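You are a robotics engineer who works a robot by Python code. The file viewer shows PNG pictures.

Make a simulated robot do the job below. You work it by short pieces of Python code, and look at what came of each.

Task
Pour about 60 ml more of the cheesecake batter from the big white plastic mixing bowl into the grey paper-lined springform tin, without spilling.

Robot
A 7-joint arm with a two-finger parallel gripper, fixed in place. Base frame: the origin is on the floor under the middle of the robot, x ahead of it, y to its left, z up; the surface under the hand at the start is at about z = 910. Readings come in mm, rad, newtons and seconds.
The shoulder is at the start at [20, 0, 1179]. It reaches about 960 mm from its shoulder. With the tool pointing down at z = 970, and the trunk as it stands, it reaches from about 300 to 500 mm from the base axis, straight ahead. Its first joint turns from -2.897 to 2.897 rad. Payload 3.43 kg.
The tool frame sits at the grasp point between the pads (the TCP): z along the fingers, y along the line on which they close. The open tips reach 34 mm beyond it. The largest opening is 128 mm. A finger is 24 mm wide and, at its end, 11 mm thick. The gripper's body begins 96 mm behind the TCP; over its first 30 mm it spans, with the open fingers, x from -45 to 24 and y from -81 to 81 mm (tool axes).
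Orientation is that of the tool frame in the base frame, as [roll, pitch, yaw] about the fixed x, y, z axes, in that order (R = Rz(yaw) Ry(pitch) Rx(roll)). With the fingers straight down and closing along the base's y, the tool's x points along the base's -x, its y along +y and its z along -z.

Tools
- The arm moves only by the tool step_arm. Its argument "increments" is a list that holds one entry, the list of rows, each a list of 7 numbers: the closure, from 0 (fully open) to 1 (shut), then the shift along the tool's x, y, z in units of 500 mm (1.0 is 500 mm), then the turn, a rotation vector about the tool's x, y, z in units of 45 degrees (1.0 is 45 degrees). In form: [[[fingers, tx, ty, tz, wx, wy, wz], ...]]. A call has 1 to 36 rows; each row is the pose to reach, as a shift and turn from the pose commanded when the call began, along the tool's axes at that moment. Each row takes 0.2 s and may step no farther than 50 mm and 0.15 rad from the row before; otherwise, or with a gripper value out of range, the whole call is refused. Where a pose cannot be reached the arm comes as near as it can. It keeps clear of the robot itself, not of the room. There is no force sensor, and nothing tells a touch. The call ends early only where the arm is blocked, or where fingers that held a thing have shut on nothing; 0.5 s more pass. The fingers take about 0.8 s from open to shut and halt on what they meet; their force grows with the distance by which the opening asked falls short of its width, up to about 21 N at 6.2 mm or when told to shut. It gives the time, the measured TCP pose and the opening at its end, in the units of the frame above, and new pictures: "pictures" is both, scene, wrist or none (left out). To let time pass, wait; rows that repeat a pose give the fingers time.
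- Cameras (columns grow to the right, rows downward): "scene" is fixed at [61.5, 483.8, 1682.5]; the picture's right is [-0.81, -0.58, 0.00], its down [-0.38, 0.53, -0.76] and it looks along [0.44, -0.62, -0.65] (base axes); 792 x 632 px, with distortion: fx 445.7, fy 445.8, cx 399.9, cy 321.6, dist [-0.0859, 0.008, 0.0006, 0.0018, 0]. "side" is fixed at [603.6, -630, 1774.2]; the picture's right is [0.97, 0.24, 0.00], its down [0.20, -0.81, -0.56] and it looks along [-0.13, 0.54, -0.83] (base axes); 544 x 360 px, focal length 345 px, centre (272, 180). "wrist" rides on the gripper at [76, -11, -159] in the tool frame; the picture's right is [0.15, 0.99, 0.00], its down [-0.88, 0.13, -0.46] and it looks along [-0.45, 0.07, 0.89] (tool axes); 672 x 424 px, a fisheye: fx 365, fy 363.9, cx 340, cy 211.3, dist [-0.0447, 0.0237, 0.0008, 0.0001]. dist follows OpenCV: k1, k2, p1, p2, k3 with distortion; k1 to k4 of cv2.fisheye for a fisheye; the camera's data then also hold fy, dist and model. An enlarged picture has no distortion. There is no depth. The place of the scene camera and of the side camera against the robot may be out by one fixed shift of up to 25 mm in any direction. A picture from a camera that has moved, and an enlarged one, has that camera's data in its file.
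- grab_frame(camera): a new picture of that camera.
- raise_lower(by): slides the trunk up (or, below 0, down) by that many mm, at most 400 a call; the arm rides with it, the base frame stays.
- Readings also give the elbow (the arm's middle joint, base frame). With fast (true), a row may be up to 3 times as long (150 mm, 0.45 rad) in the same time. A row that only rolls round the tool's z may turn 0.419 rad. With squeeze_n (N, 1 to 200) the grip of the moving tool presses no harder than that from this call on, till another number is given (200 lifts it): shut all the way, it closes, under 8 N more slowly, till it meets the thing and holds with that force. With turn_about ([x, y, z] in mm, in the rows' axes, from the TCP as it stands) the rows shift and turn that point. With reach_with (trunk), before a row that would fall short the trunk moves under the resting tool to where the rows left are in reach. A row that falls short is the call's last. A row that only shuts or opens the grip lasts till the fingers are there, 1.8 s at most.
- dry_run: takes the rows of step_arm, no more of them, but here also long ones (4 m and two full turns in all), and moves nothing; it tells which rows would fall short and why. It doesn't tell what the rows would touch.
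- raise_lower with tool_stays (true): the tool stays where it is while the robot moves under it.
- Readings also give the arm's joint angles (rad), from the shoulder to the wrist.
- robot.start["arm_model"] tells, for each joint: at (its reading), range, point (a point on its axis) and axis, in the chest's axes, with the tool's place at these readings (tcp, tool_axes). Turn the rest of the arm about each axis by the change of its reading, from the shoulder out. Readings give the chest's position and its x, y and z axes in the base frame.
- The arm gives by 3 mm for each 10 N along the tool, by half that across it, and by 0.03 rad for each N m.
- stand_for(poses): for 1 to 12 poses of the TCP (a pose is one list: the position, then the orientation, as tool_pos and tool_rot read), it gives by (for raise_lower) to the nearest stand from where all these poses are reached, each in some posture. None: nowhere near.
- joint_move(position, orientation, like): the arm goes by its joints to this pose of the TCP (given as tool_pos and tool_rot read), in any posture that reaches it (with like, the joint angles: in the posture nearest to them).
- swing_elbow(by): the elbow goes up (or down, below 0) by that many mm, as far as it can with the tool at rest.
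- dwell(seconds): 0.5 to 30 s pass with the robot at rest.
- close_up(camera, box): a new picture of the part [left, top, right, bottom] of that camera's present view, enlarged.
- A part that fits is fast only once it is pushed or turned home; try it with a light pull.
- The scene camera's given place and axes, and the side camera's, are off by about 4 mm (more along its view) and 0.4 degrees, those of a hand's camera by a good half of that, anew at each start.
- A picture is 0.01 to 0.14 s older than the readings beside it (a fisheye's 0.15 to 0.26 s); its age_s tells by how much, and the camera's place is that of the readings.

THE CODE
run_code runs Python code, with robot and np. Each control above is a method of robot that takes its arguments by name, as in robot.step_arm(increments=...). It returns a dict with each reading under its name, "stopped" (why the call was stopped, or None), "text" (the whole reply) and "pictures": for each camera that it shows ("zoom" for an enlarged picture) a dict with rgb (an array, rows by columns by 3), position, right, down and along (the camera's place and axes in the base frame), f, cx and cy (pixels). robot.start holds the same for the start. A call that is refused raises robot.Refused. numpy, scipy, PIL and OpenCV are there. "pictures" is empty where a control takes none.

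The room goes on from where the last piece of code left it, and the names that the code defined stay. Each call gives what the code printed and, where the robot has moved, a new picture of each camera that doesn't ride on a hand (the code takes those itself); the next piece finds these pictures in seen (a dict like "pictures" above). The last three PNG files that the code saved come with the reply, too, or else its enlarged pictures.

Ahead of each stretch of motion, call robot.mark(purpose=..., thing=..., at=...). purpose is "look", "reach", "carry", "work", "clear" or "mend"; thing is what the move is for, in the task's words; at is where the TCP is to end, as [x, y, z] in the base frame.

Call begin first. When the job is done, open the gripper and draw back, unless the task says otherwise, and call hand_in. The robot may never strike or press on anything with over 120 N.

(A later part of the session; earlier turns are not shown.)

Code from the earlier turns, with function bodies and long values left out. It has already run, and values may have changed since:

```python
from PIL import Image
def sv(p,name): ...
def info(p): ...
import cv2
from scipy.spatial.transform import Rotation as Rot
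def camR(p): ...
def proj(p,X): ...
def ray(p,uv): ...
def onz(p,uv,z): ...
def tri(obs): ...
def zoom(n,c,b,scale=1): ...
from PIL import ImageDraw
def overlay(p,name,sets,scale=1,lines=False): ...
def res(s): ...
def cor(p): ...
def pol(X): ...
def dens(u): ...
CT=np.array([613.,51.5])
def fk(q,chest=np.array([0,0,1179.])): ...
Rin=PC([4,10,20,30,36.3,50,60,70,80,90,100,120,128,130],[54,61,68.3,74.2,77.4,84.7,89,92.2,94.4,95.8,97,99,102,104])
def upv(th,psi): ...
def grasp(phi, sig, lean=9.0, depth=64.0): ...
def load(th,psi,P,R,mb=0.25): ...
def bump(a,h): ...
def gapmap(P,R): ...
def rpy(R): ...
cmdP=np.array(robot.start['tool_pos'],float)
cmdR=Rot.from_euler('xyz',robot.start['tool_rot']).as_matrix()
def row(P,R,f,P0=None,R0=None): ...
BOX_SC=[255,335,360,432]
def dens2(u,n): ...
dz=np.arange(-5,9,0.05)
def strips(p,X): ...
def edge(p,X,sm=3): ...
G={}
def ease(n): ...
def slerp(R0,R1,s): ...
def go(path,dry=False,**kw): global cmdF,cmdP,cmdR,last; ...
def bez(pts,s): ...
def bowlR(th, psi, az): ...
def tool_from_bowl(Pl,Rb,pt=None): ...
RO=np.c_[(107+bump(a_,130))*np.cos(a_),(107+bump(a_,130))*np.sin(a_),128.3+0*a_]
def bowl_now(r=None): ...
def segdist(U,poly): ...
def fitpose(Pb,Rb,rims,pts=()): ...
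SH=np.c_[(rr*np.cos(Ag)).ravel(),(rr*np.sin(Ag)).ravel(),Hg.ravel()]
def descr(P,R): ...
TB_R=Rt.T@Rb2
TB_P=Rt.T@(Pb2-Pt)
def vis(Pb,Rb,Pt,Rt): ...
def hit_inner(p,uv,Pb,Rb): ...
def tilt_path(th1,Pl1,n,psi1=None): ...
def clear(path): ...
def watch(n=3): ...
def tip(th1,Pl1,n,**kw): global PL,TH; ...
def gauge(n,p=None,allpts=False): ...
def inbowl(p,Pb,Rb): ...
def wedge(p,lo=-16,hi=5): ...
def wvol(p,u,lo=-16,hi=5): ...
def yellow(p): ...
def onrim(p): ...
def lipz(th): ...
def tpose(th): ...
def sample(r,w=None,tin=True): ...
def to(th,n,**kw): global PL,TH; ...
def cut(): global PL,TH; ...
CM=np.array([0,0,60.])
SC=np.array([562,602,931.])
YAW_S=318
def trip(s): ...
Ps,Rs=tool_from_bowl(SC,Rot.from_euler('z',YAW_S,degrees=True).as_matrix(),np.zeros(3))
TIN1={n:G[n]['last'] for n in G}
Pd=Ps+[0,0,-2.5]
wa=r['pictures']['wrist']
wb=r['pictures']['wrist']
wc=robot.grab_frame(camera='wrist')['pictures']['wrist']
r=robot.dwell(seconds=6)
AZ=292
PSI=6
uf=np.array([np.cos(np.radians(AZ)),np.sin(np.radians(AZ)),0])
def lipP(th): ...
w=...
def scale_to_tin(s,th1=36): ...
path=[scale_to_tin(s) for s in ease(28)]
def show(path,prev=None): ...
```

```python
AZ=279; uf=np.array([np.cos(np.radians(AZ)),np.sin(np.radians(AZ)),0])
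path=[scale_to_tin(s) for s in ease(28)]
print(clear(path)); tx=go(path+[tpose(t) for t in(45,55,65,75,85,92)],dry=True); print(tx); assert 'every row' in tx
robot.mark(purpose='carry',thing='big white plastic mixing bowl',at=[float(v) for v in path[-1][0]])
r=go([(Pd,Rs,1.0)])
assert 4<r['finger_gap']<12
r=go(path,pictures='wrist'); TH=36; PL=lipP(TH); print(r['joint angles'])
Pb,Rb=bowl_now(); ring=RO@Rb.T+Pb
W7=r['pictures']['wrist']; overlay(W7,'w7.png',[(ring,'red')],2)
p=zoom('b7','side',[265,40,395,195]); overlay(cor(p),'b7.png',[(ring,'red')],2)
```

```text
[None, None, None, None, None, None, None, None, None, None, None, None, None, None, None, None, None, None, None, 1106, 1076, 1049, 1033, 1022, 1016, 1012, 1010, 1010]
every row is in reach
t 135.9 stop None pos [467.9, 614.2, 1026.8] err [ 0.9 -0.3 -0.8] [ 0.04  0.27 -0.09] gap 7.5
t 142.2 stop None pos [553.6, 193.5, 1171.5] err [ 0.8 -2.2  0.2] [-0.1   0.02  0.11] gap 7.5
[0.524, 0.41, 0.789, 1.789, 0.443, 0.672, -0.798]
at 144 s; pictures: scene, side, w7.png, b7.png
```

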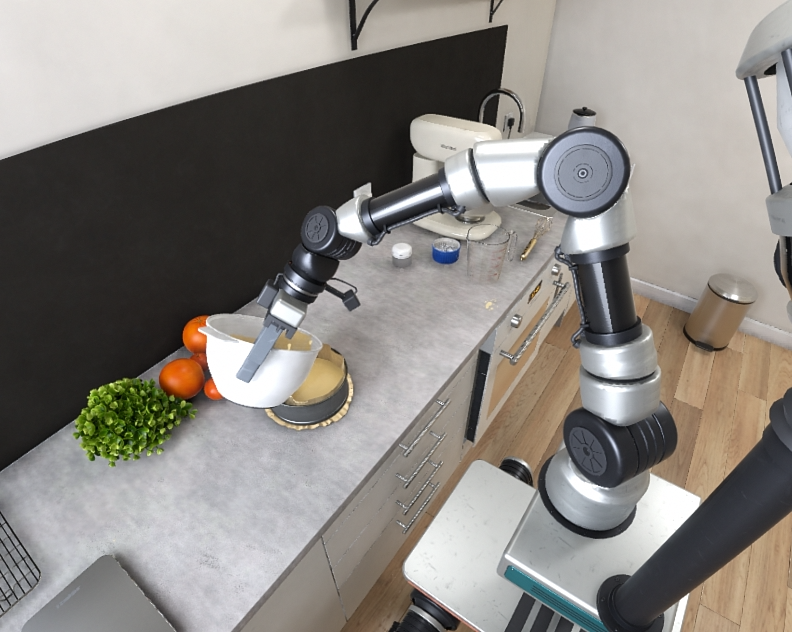

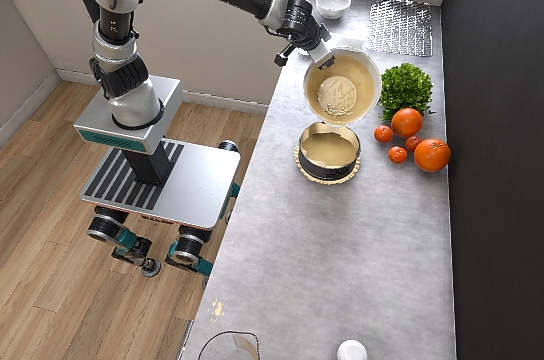

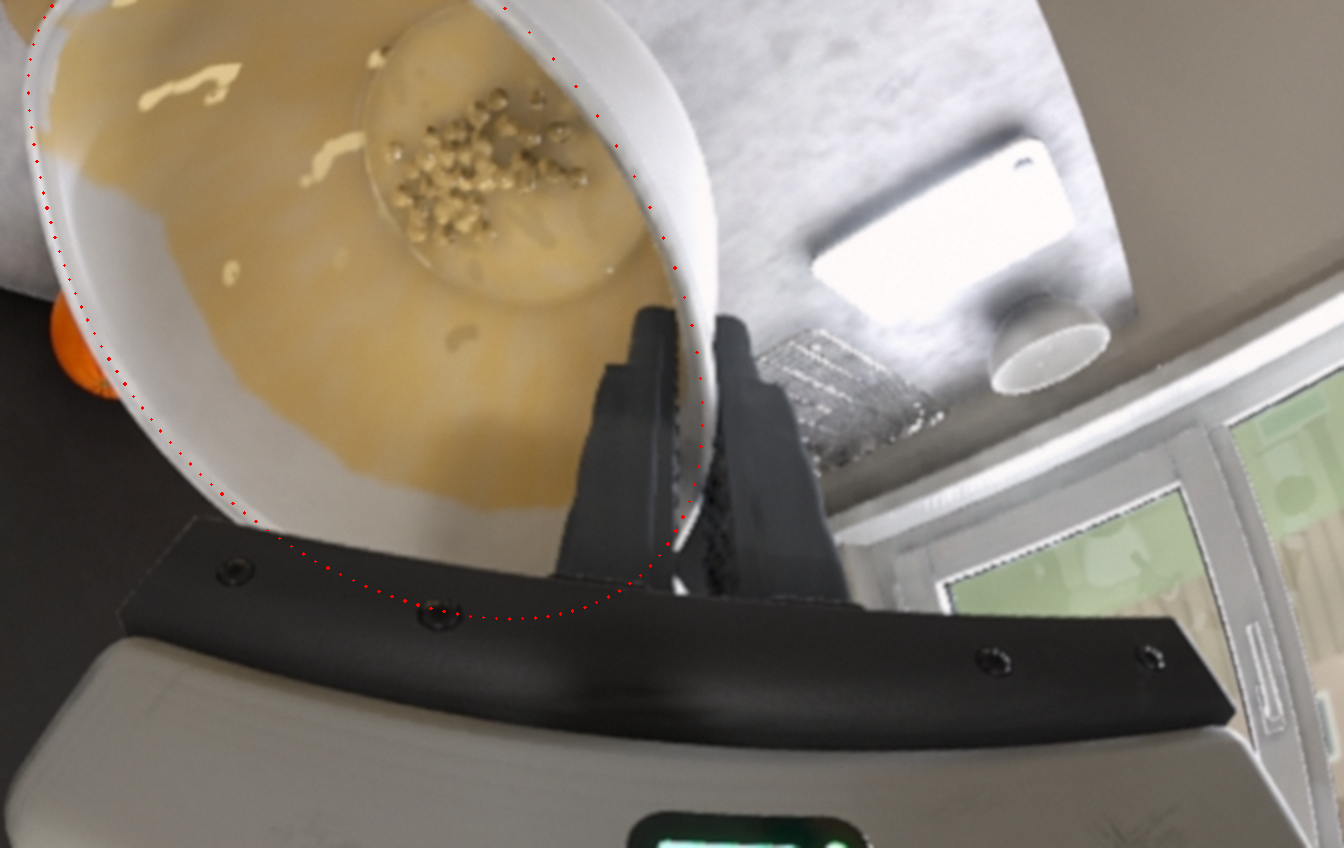

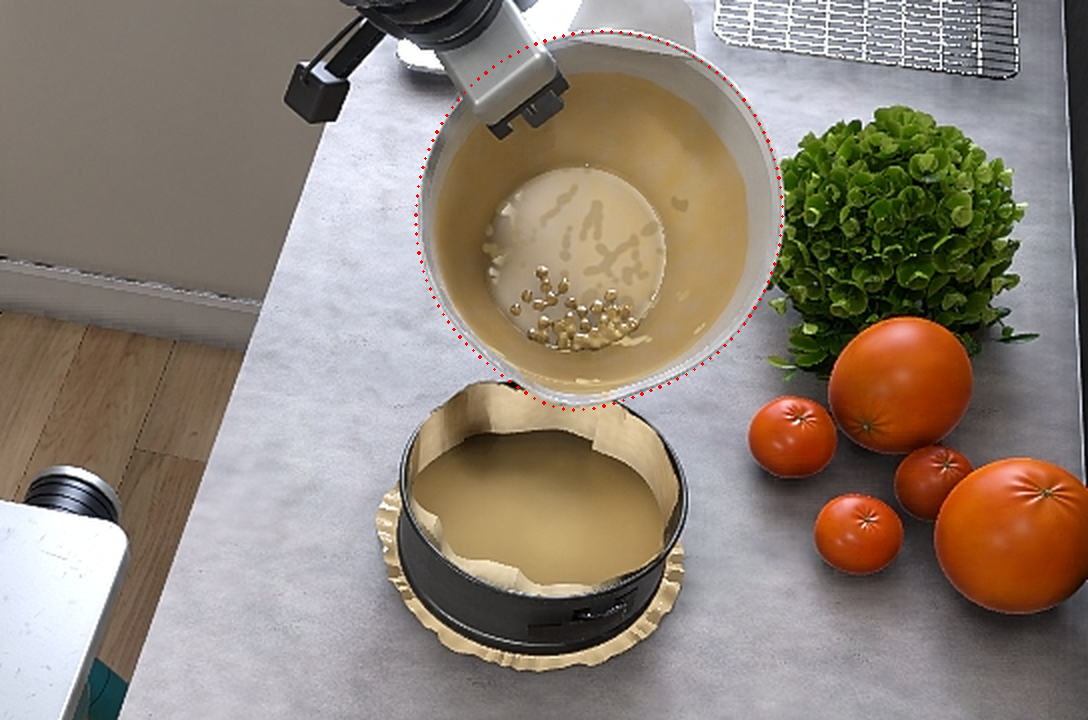

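```python
p=zoom('c0','side',[315,72,365,122],2)
robot.mark(purpose='work',thing='cheesecake batter from the mixing bowl into the springform tin',at=[float(v) for v in tpose(80)[0]])
r=to(68,16,pictures='wrist'); print(r['joint angles']); W8=r['pictures']['wrist']
p=zoom('c1','side',[295,80,375,160],2)
p=zoom('c2','wrist',[5,0,200,150],2)
```

```text
t 151.9 stop None pos [563.2, 138.7, 1197.5] err [ 1.8 -2.3 -1.8] [-0.47  0.19 -0.13] gap 7.5
[0.904, 0.707, 1.011, 1.775, 0.806, 0.866, -1.143]
at 154 s; pictures: scene, side, c0.png, c1.png, c2.png
```

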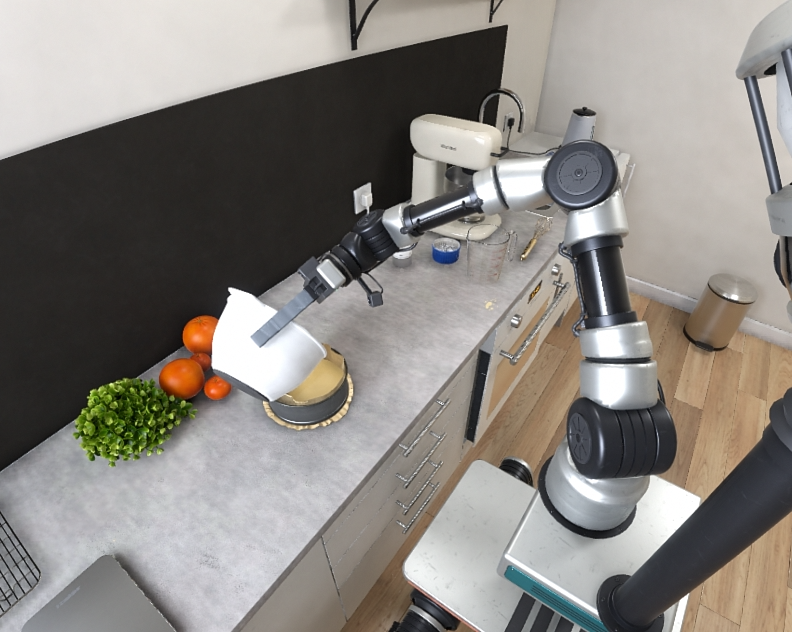

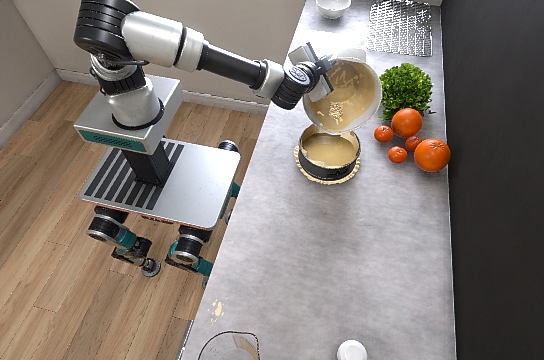

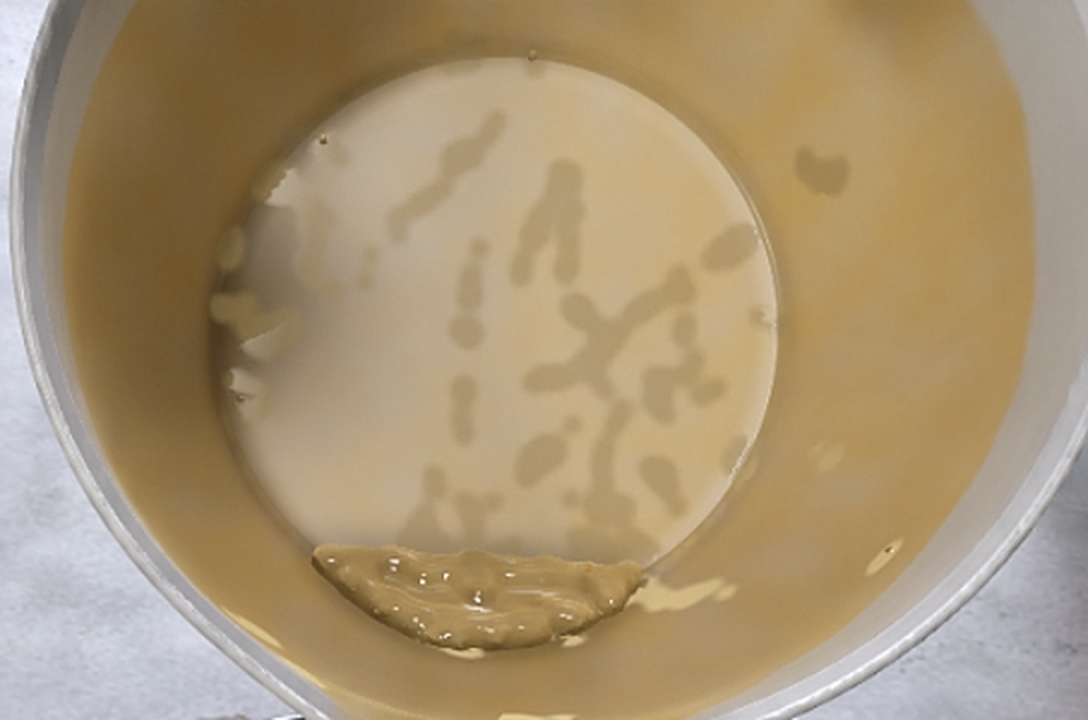

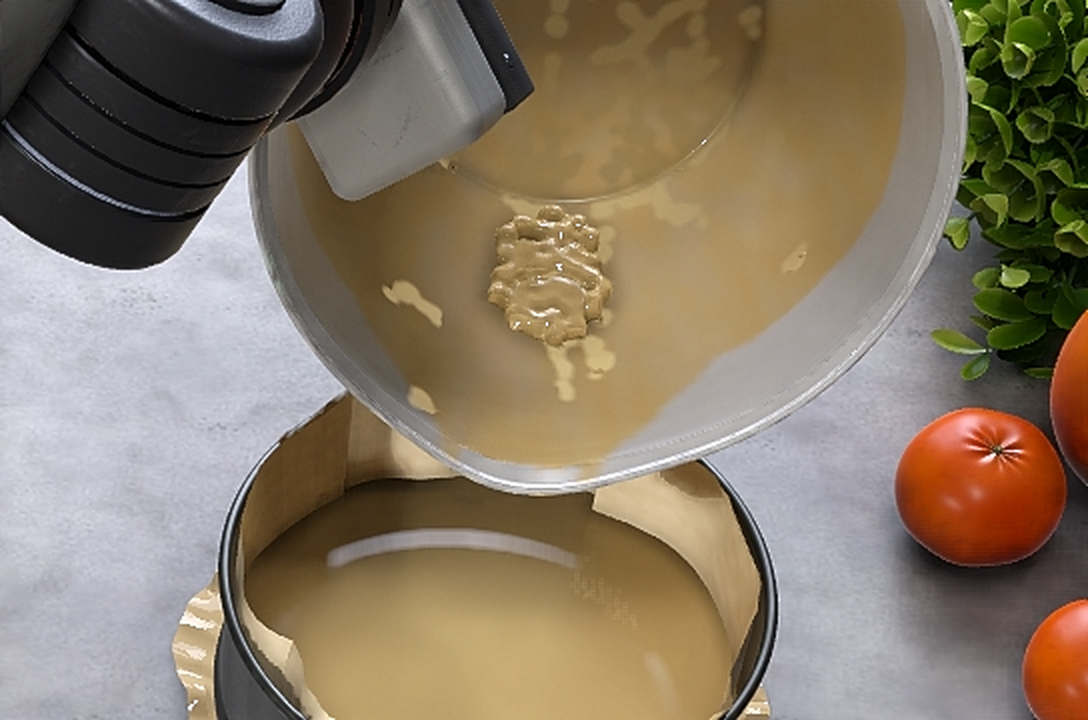

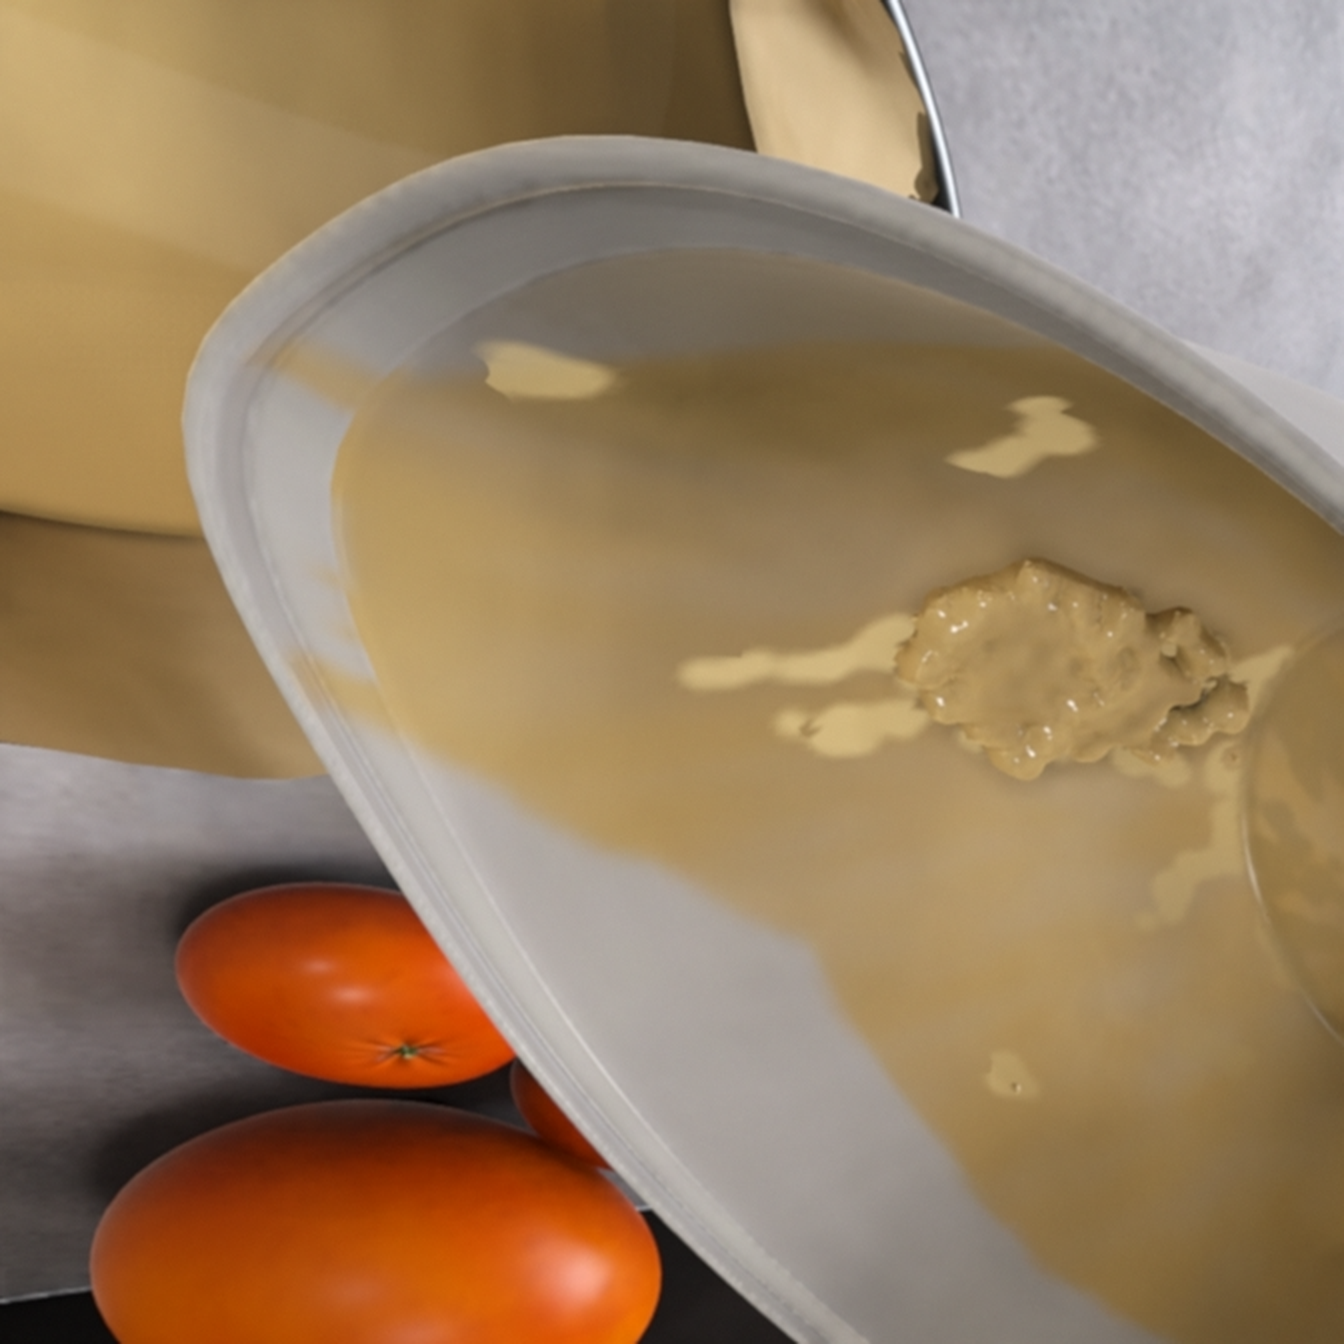

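```python
BOX_L=[314,88,358,142]
hh=np.linspace(4,130,400); ss=np.r_[0,np.cumsum(np.hypot(np.diff(hh),np.diff(Rin(hh)+bump(0.05,hh))))]; ss-=ss[-1]
sg=np.arange(-135,12,0.25); lg=np.arange(-32,48,0.25)
Sg,Lg=np.meshgrid(sg,lg,indexing='ij'); Hh=np.interp(Sg,ss,hh)+np.clip(Sg,0,None); r0=Rin(np.clip(Hh,4,130)); Aa=np.arcsin(Lg/r0); r1=r0+bump(Aa,Hh)
WALL=np.stack([r1*np.cos(Aa),r1*np.sin(Aa),Hh],-1)[::4,::4]
def rect(p,r):
    Pb_,Rb_=bowl_now(r); uv=proj(cor(p),WALL.reshape(-1,3)@Rb_.T+Pb_).reshape(WALL.shape[0],WALL.shape[1],2).astype(np.float32)
    uv=cv2.resize(uv,(len(lg),len(sg)),interpolation=cv2.INTER_LINEAR)
    return cv2.remap(p['rgb'],uv[...,0],uv[...,1],cv2.INTER_CUBIC)
SEQ=[]
def snap(r):
    p=robot.close_up(camera='side',box=BOX_L)['pictures']['zoom']; SEQ.append(dict(t=r['t'],th=TH,p=p,im=rect(p,r))); return SEQ[-1]
def sheet(items,name):
    im=Image.fromarray(np.hstack([e['im'] for e in items])); d=ImageDraw.Draw(im)
    for i,e in enumerate(items): d.text((i*len(lg)+5,5),'t=%.1f th=%.1f'%(e['t'],e['th']),fill='white')
    for s in range(-120,1,20): d.line([0,(s+135)*4,8,(s+135)*4],fill='red'); d.text((10,(s+135)*4-5),str(s),fill='red')
    im.save(name,compress_level=1)
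snap(last)
r=to(79,7); snap(r)
for i in range(3): snap(robot.dwell(seconds=0.5))
sheet(SEQ[-5:],'s1.png')
```

```text
t 160.4 stop None pos [567.7, 105.2, 1207.7] err [ 0.9 -1.7 -0.4] [-0.03  0.13  0.07] gap 7.5
at 165 s; pictures: scene, side, s1.png
```

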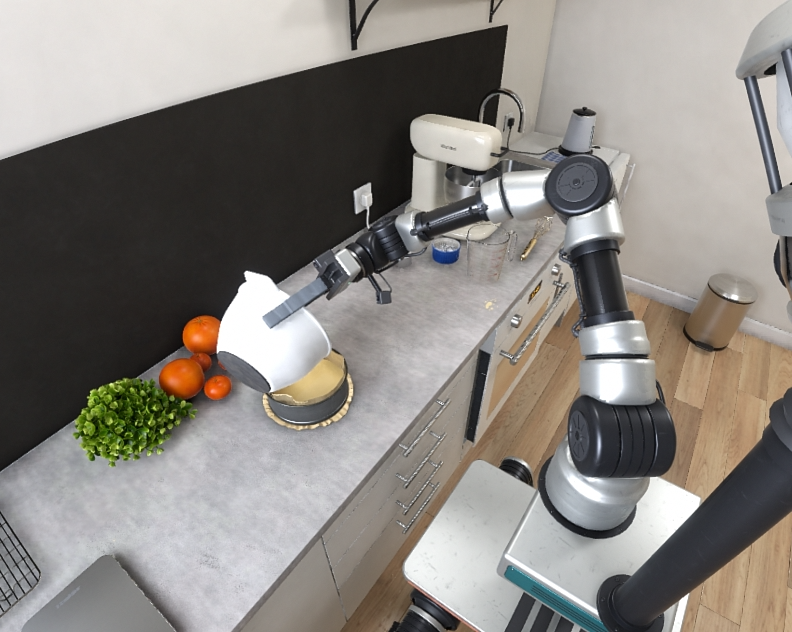

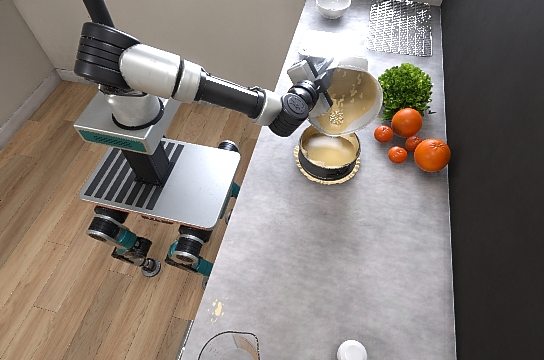

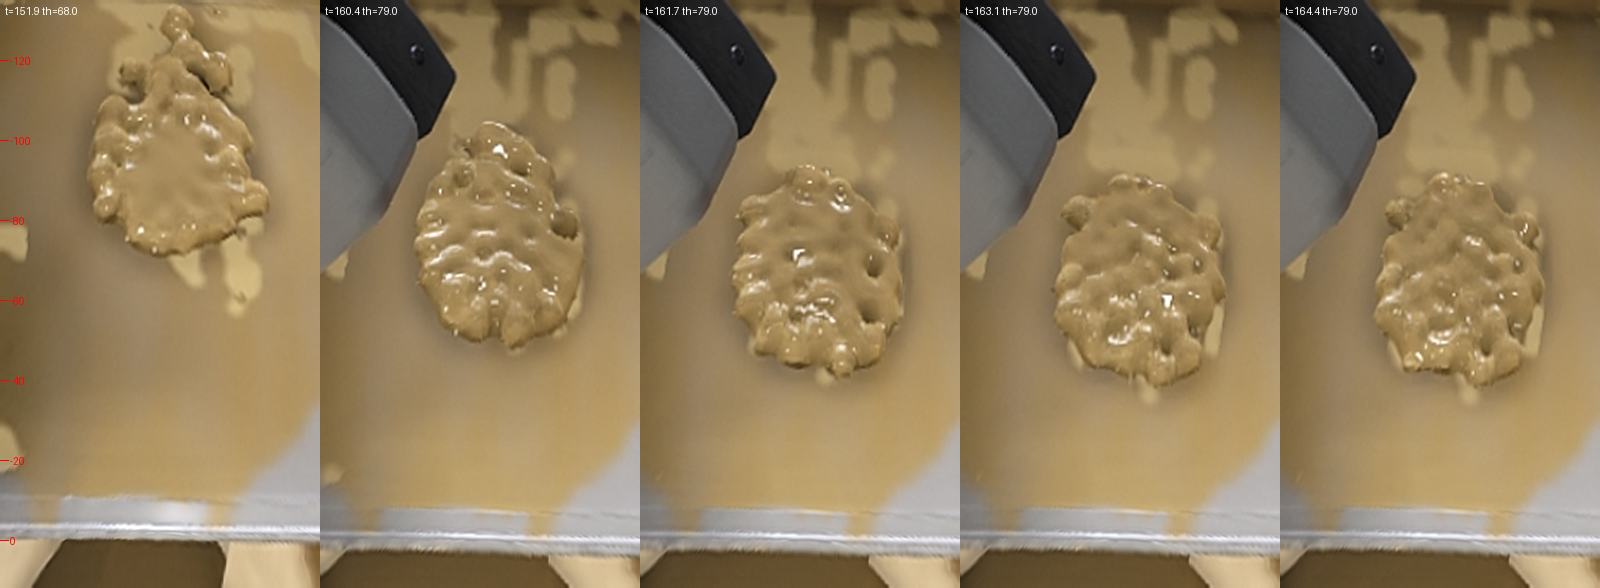

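```python
from scipy import ndimage as ndi
def lump(e,dbg=False):
    im=e['im'].astype(np.float32); gr=cv2.GaussianBlur(im[...,:2].mean(2),(0,0),1.0)
    bh=cv2.morphologyEx(gr,cv2.MORPH_BLACKHAT,cv2.getStructuringElement(cv2.MORPH_ELLIPSE,(11,11)))/gr
    sat=(im[...,0]-im[...,2])/(im[...,0]+1)
    grip=ndi.binary_dilation((sat<0.15)&(Sg<-15)&(Lg<20)&(gr<150),iterations=8)
    m=(bh>0.06)&~grip&(Sg<-13)&(Sg>-110)&(Lg>-20)&(Lg<36)
    lab,n=ndi.label(ndi.binary_dilation(m,iterations=2)); sz=ndi.sum(m,lab,range(1,n+1)); m&=np.isin(lab,1+np.where(sz>25)[0])
    e['m']=m
    if not m.any(): return None,None
    return float(Sg[m].min()),float(Sg[m].max())
r=robot.dwell(seconds=0.5); snap(r); r=robot.dwell(seconds=0.5); snap(r)
for e in SEQ: print(e['t'],e['th'],lump(e))
items=[]
for e in SEQ[-5:]:
    im=e['im'].copy(); im[e['m']]=[255,0,0]; items.append(dict(e,im=im))
sheet(items,'s2.png'); sheet(SEQ[-3:],'s1.png')
```

```text
151.9 68 (-109.75, -59.25)
160.4 79 (-104.5, -47.5)
161.7 79 (-93.25, -40.25)
163.1 79 (-92.5, -37.5)
164.4 79 (-92.5, -38.25)
167.3 79 (-91.25, -37.25)
167.8 79 (-91.25, -37.25)
at 168 s; pictures: scene, side, s2.png, s1.png
```

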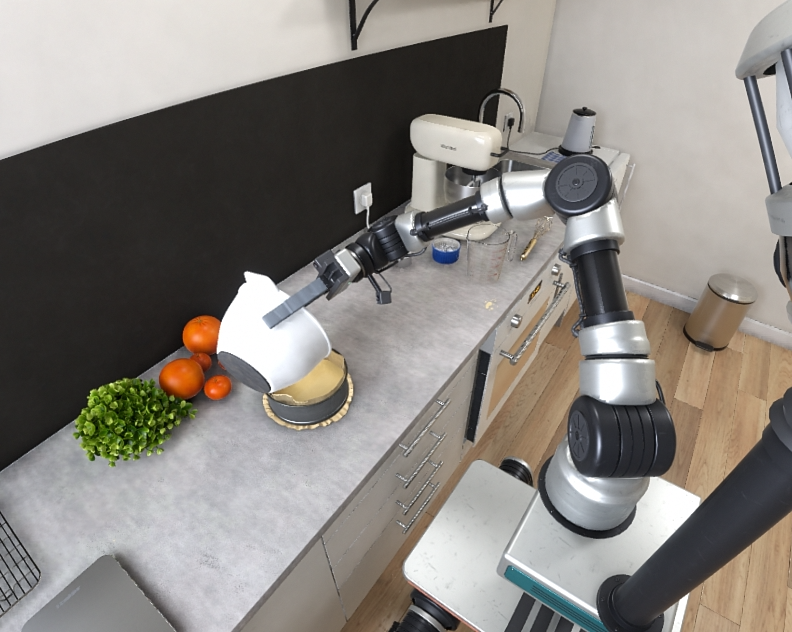

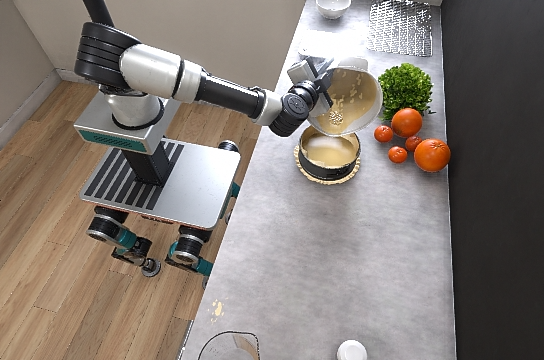

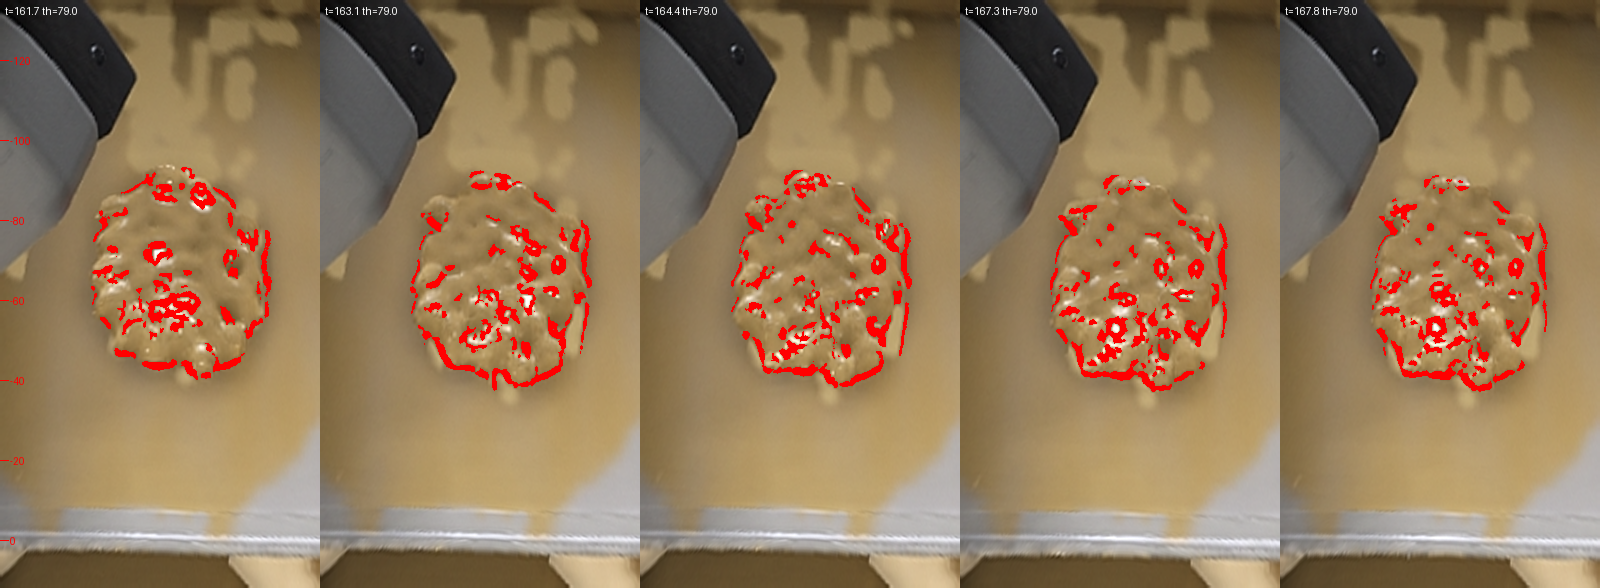

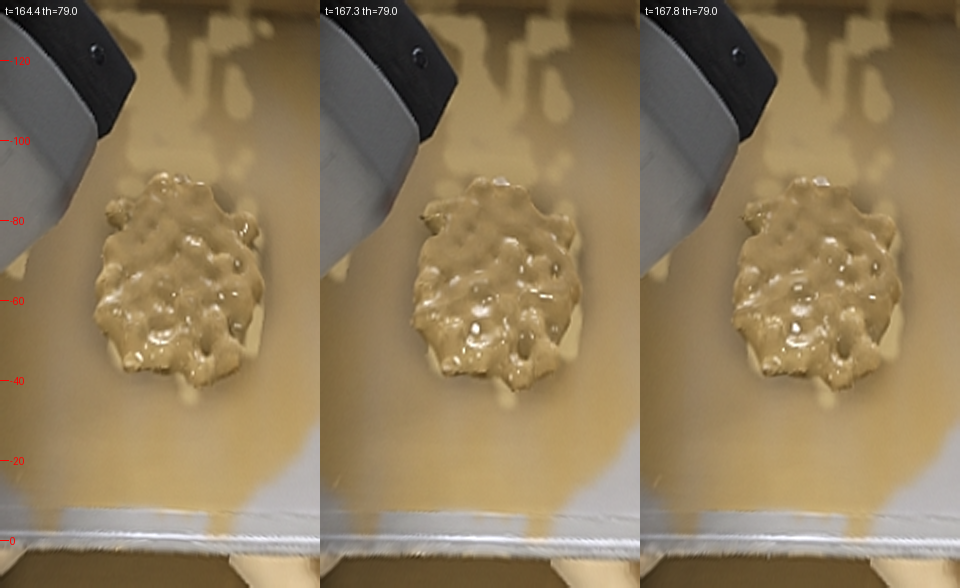

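```python
REF=SEQ[-1]
def band(e):
    im=e['im'].astype(float); sat=(im[...,0]-im[...,2])/(im[...,0]+1)
    return float(((sat>0.25)&(Sg>-5)&(Sg<1)&(Lg>-15)&(Lg<17)).sum()/16)
def cut(th1=69):
    global TH,PL
    r=go([tpose(TH+(th1-TH)*s) for s in(0.35,0.7,0.92,1)]); TH=th1;PL=lipP(TH); return r
def rep(e):
    e['l']=lump(e); e['b']=band(e); print(e['t'],e['th'],e['l'],e['b']); return e
rep(REF); n0=len(SEQ)
path=[tpose(TH+(68.5-TH)*s) for s in ease(7)]+[tpose(68.5+(79.5-68.5)*s) for s in ease(8)]
r=go(path); TH=79.5; e=rep(snap(r))
while TH<85 and e['l'][1] is not None and e['l'][1]<-24 and e['b']<8:
    r=to(TH+0.5,1); e=rep(snap(r))
r=cut(); rep(snap(r)); rep(snap(r))
sheet(SEQ[n0:][-6:],'s1.png'); sv(SEQ[-1]['p'],'s2.png')
```

```text
167.8 79 (-91.25, -37.25) 0.0
t 171.2 stop None pos [567.9, 104.0, 1207.7] err [ 0.8 -1.3 -0.7] [-0.17 -0.09  0.02] gap 7.5
171.2 79.5 (-93.75, -38.25) 0.0
t 172.8 stop None pos [568.0, 102.1, 1209.2] err [ 0.6 -1.6  0.5] [-0.15  0.14 -0.1 ] gap 7.5
172.8 80.0 (-101.5, -33.0) 0.0
t 174.5 stop None pos [568.2, 102.2, 1209.3] err [0.6 0.2 0.2] [-0.13  0.37 -0.05] gap 7.5
174.5 80.5 (-87.5, -27.25) 0.0
t 176.0 stop None pos [569.1, 100.1, 1209.4] err [ 1.2 -0.3 -0.1] [-0.13 -0.22 -0.08] gap 7.5
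176.0 81.0 (-87.75, -23.0) 0.0
t 178.2 stop None pos [562.3, 137.8, 1200.0] err [ 0.4 -0.3 -0.1] [-0.11  0.09 -0.29] gap 7.5
178.2 69 (-95.0, -37.75) 0.0
178.2 69 (-96.5, -39.0) 0.0
at 180 s; pictures: scene, side, s1.png, s2.png
```

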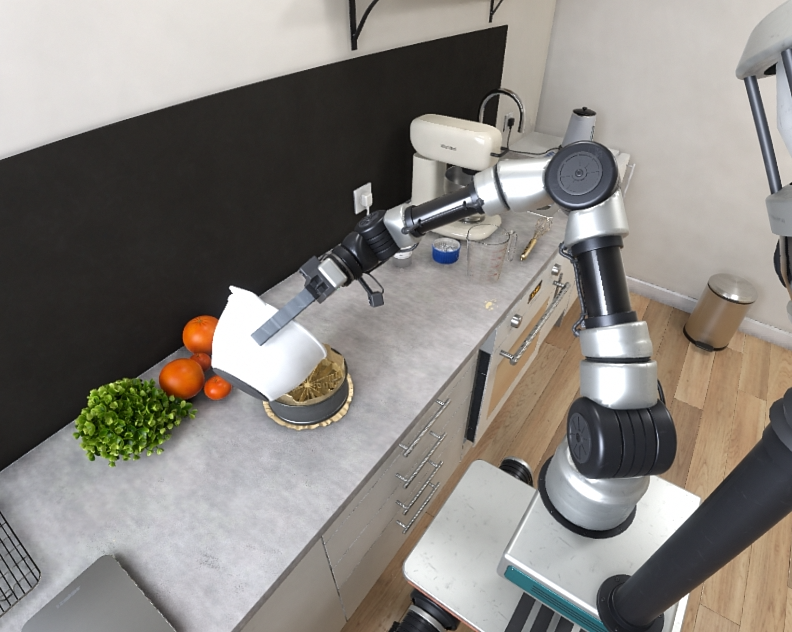

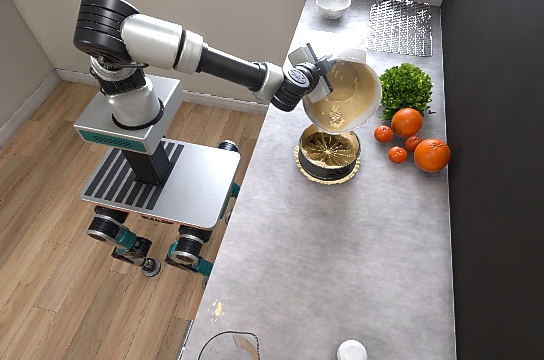

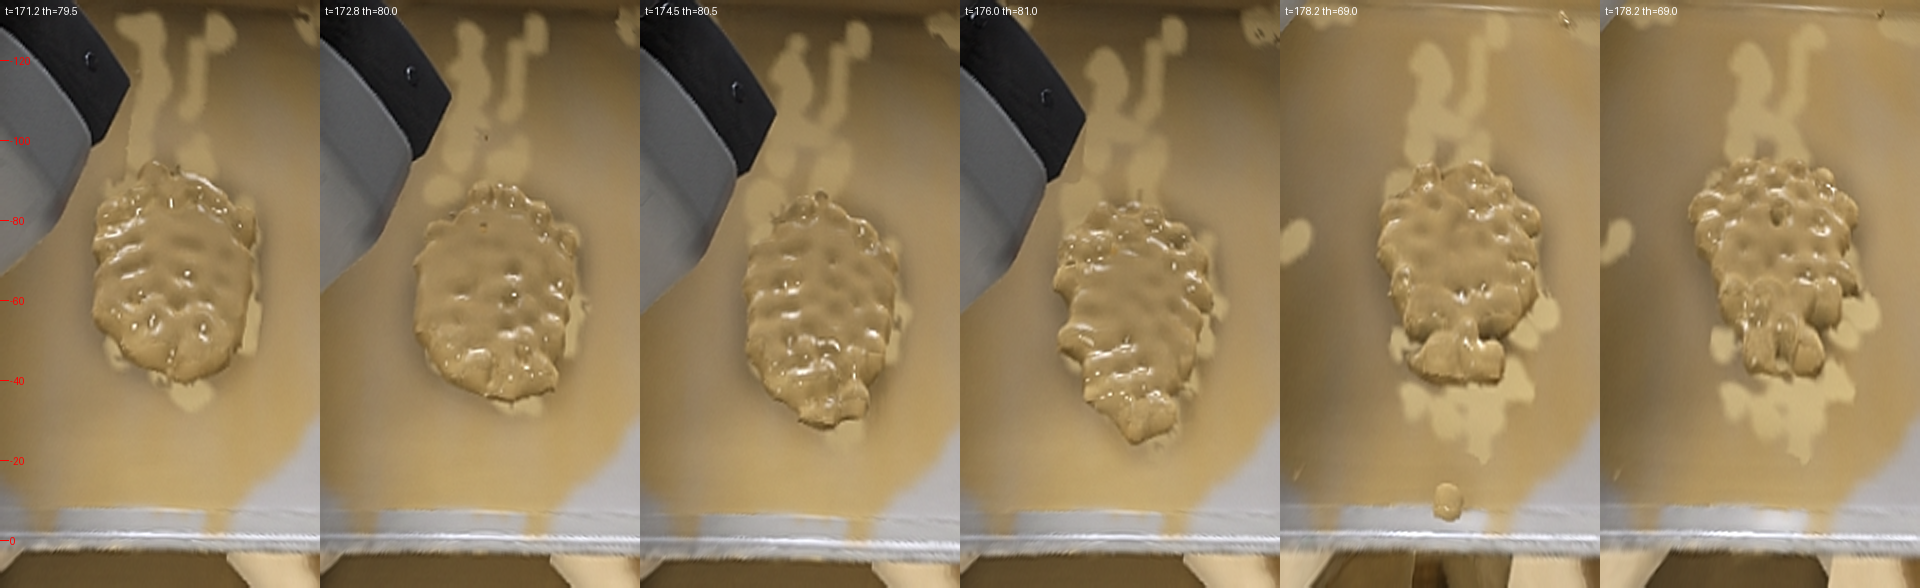

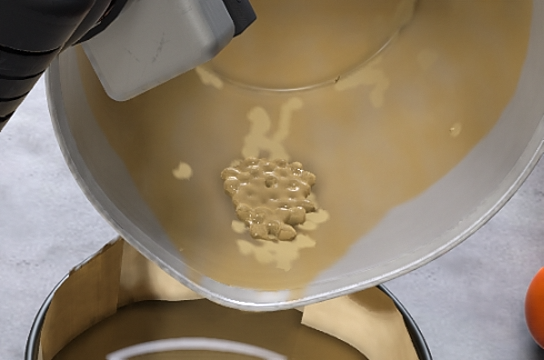

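```python
e=rep(snap(last))
p=zoom('t2','side',[285,110,375,190],2)
p=zoom('t3','scene',BOX_SC,1)
sheet([REF,e],'s1.png')
```

```text
178.2 69 (-101.5, -50.25) 0.0
at 185 s; pictures: t2.png, t3.png, s1.png
```

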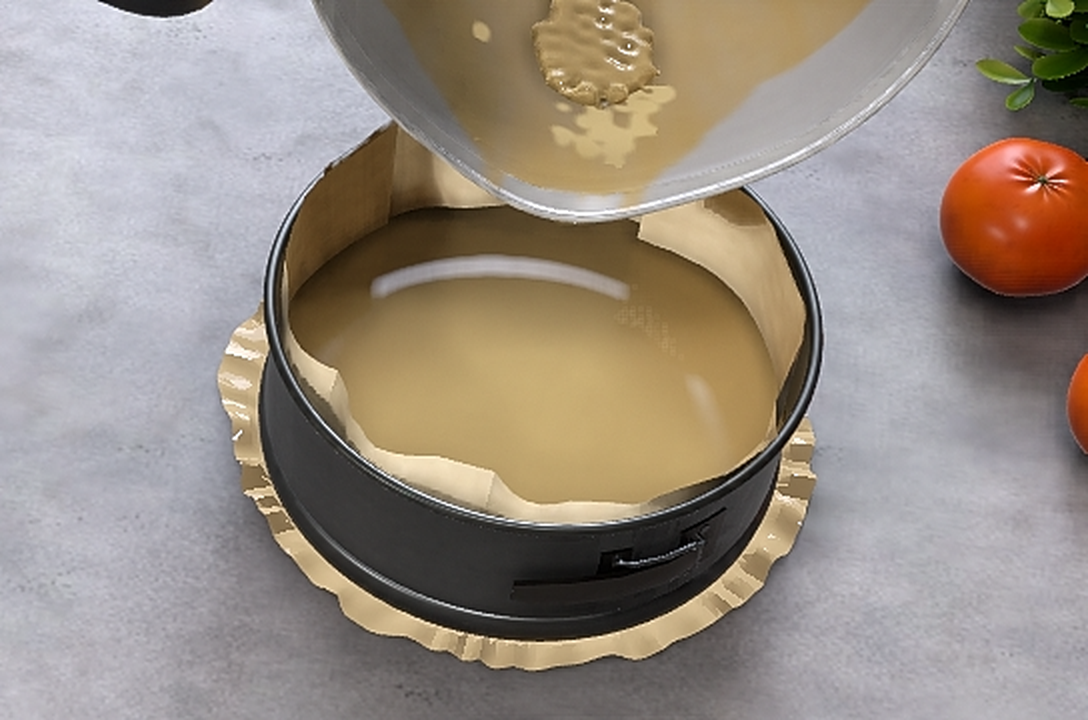

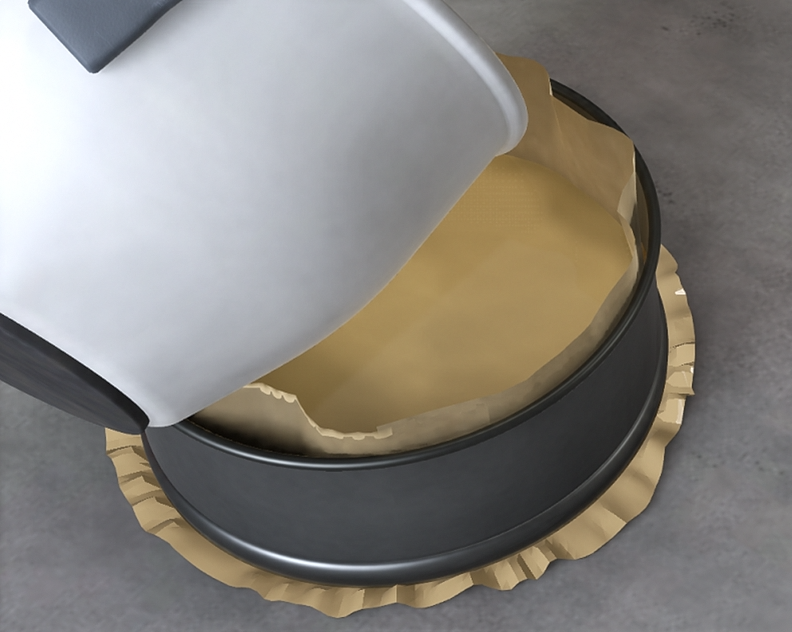

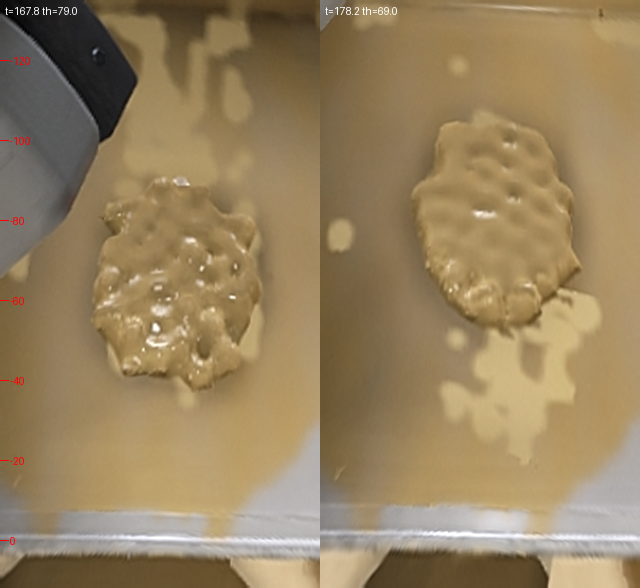

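```python
def zs(n,p):
    g=G[n]; e=edge(p,g['X'],1.5); e[:,dz<-2.5]=0; e[:,dz>8.5]=0; k=e.argmax(1); return dz[k]
Z1={n:zs(n,TIN1[n]) for n in G}
def gauge2(verbose=True):
    out={}
    for n in('sd','sc'):
        p=robot.close_up(camera=G[n]['cam'],box=G[n]['box'])['pictures']['zoom']; G[n]['last']=p
        out[n]=zs(n,p)-Z1[n]
    if verbose: print('sd',out['sd'][::2].round(2)); print('sc',out['sc'][110::2].round(2))
    return out
g=gauge2()
Image.fromarray(np.hstack([TIN1['sd']['rgb'],G['sd']['last']['rgb']])).save('t4.png',compress_level=1)
```

```text
sd [ 0.95  1.    1.    1.    1.15  1.2   1.15  1.25  1.3   1.2   1.25  1.15  1.    1.    0.9   0.8   0.75  0.75  0.7   0.65  0.7   0.7   0.7   0.65  0.65  0.65  0.6  -1.1  -2.25 -2.3   8.35  7.95 -2.6
  6.3   5.7   5.35  5.35  5.7   5.7   6.15  6.85 -3.6  -3.7   2.4   0.65  0.7   0.7   0.75  0.8   0.65  0.7   0.7   0.7   0.7   0.6   0.6   0.65  0.65  0.7   0.65]
sc [-0.25  1.5   3.25  6.05  7.6   0.85  0.85  0.9   0.7   0.6   1.9   1.85  1.75  1.5   0.8   0.9   0.9   1.2   1.4   1.75  4.35  3.2  -1.3  -5.7  -7.6 ]
at 189 s; pictures: t4.png
```

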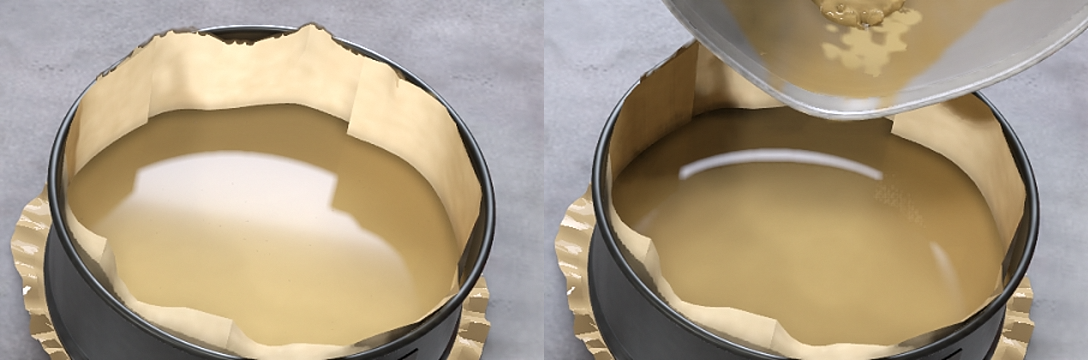

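```python
def pulse(front=-23.5,th0=80.):
    global TH
    n0=len(SEQ)
    r=to(th0,7); e=rep(snap(r)); prev=None
    for i in range(30):
        f=e['l'][1]
        if f is None or f>=front or e['b']>=8 or TH>85: break
        if prev is not None and f<-26 and f-prev<2.0 or (prev is not None and f-prev<0.6): r=to(TH+0.5,1); prev=None; e=rep(snap(r))
        else: prev=f; e=rep(snap(r))
    r=cut(); rep(snap(r)); rep(snap(r))
    sheet(SEQ[n0:][-6:],'p%d.png'%n0)
pulse()
```

```text
t 195.0 stop None pos [567.3, 103.0, 1209.1] err [-0.1 -0.7  0.4] [-0.03  0.02 -0.05] gap 7.5
195.0 80.0 (-94.5, -38.25) 0.0
195.0 80.0 (-90.5, -37.25) 0.0
t 196.8 stop None pos [567.8, 102.8, 1208.5] err [ 0.2  0.8 -0.6] [-0.24  0.09 -0.29] gap 7.5
196.8 80.5 (-87.25, -33.25) 0.0
196.8 80.5 (-86.75, -32.75) 0.0
t 198.8 stop None pos [569.1, 99.4, 1210.2] err [ 1.2 -1.   0.7] [-0.37  0.09 -0.18] gap 7.5
198.8 81.0 (-85.0, -26.0) 0.0
198.8 81.0 (-107.5, -22.75) 0.0
t 201.6 stop None pos [562.7, 138.4, 1200.1] err [0.8 0.3 0. ] [ 0.29 -0.05 -0.24] gap 7.5
201.6 69 (-95.0, -29.25) 13.25
201.6 69 (-94.0, -35.0) 0.0
at 203 s; pictures: scene, side, p14.png
```

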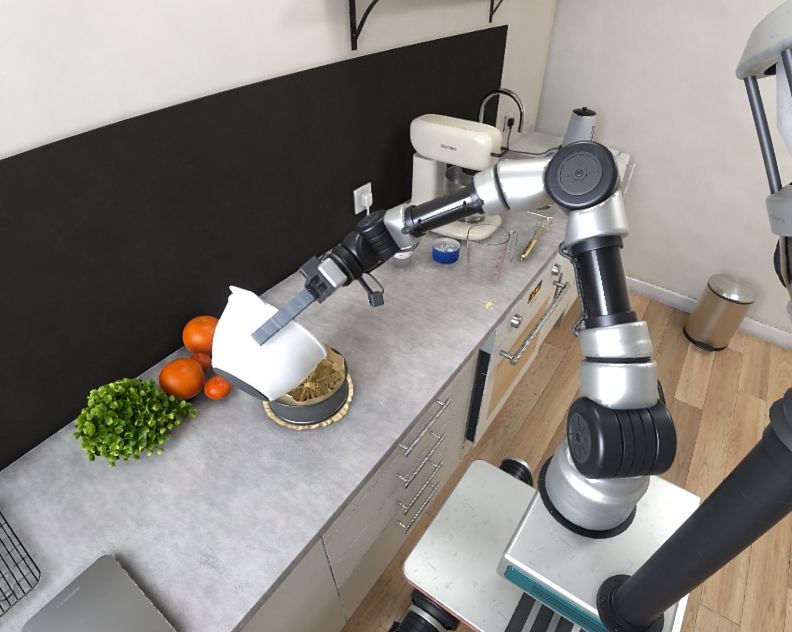

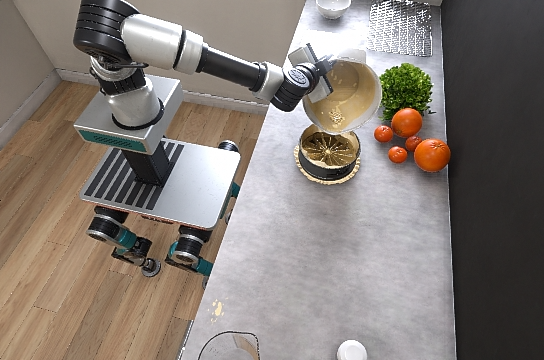

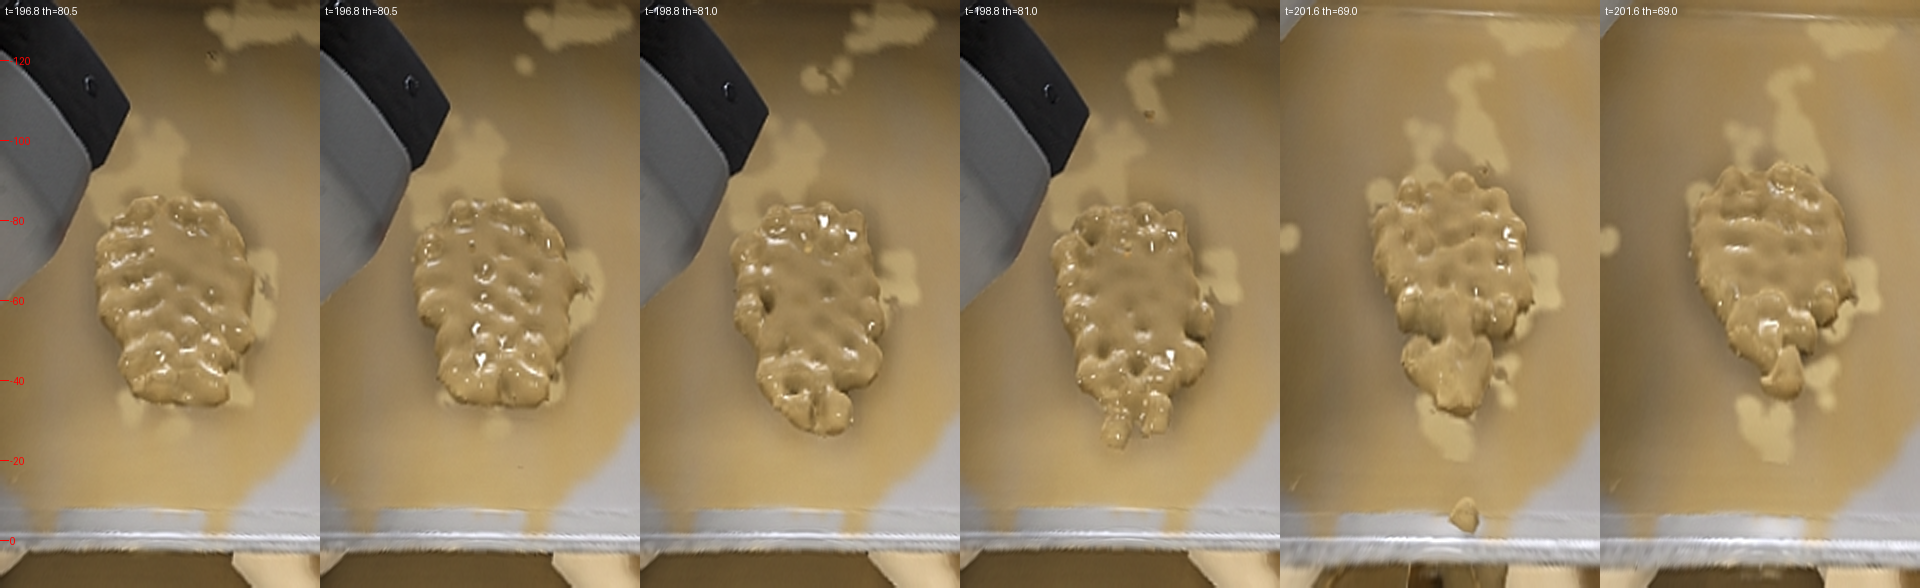

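```python
e=rep(snap(last))
g=gauge2()
Image.fromarray(np.hstack([TIN1['sd']['rgb'],G['sd']['last']['rgb']])).save('t5.png',compress_level=1)
sv(G['sc']['last'],'t6.png')
```

```text
201.6 69 (-100.5, -45.25) 0.0
sd [ 1.8   1.8   1.85  1.85  1.9   1.9   1.9   2.    2.05  1.9   1.65 -2.05  1.7   1.75  1.65  1.55  1.5   1.45  1.4   1.35  1.4   1.4   1.4   1.35  1.3   1.3   1.1  -1.15 -2.25  8.45  7.4   6.85  6.3
  5.55  4.7   4.5   4.65  2.75  4.05  4.9   5.55 -3.6  -3.7  -3.5   1.4   1.45  1.45  1.45  1.55  1.45  1.45  1.45  1.45  1.4   1.3   1.3   1.35  1.35  1.35  1.35]
sc [-0.05  0.55  3.25  1.6   7.5   1.55  1.7   1.65  1.55  2.45  2.55  2.65  2.6   2.45  1.5   1.65  1.7   2.2   2.5   2.65  5.45  5.4  -0.8  -5.15 -6.95]
at 208 s; pictures: t5.png, t6.png
```

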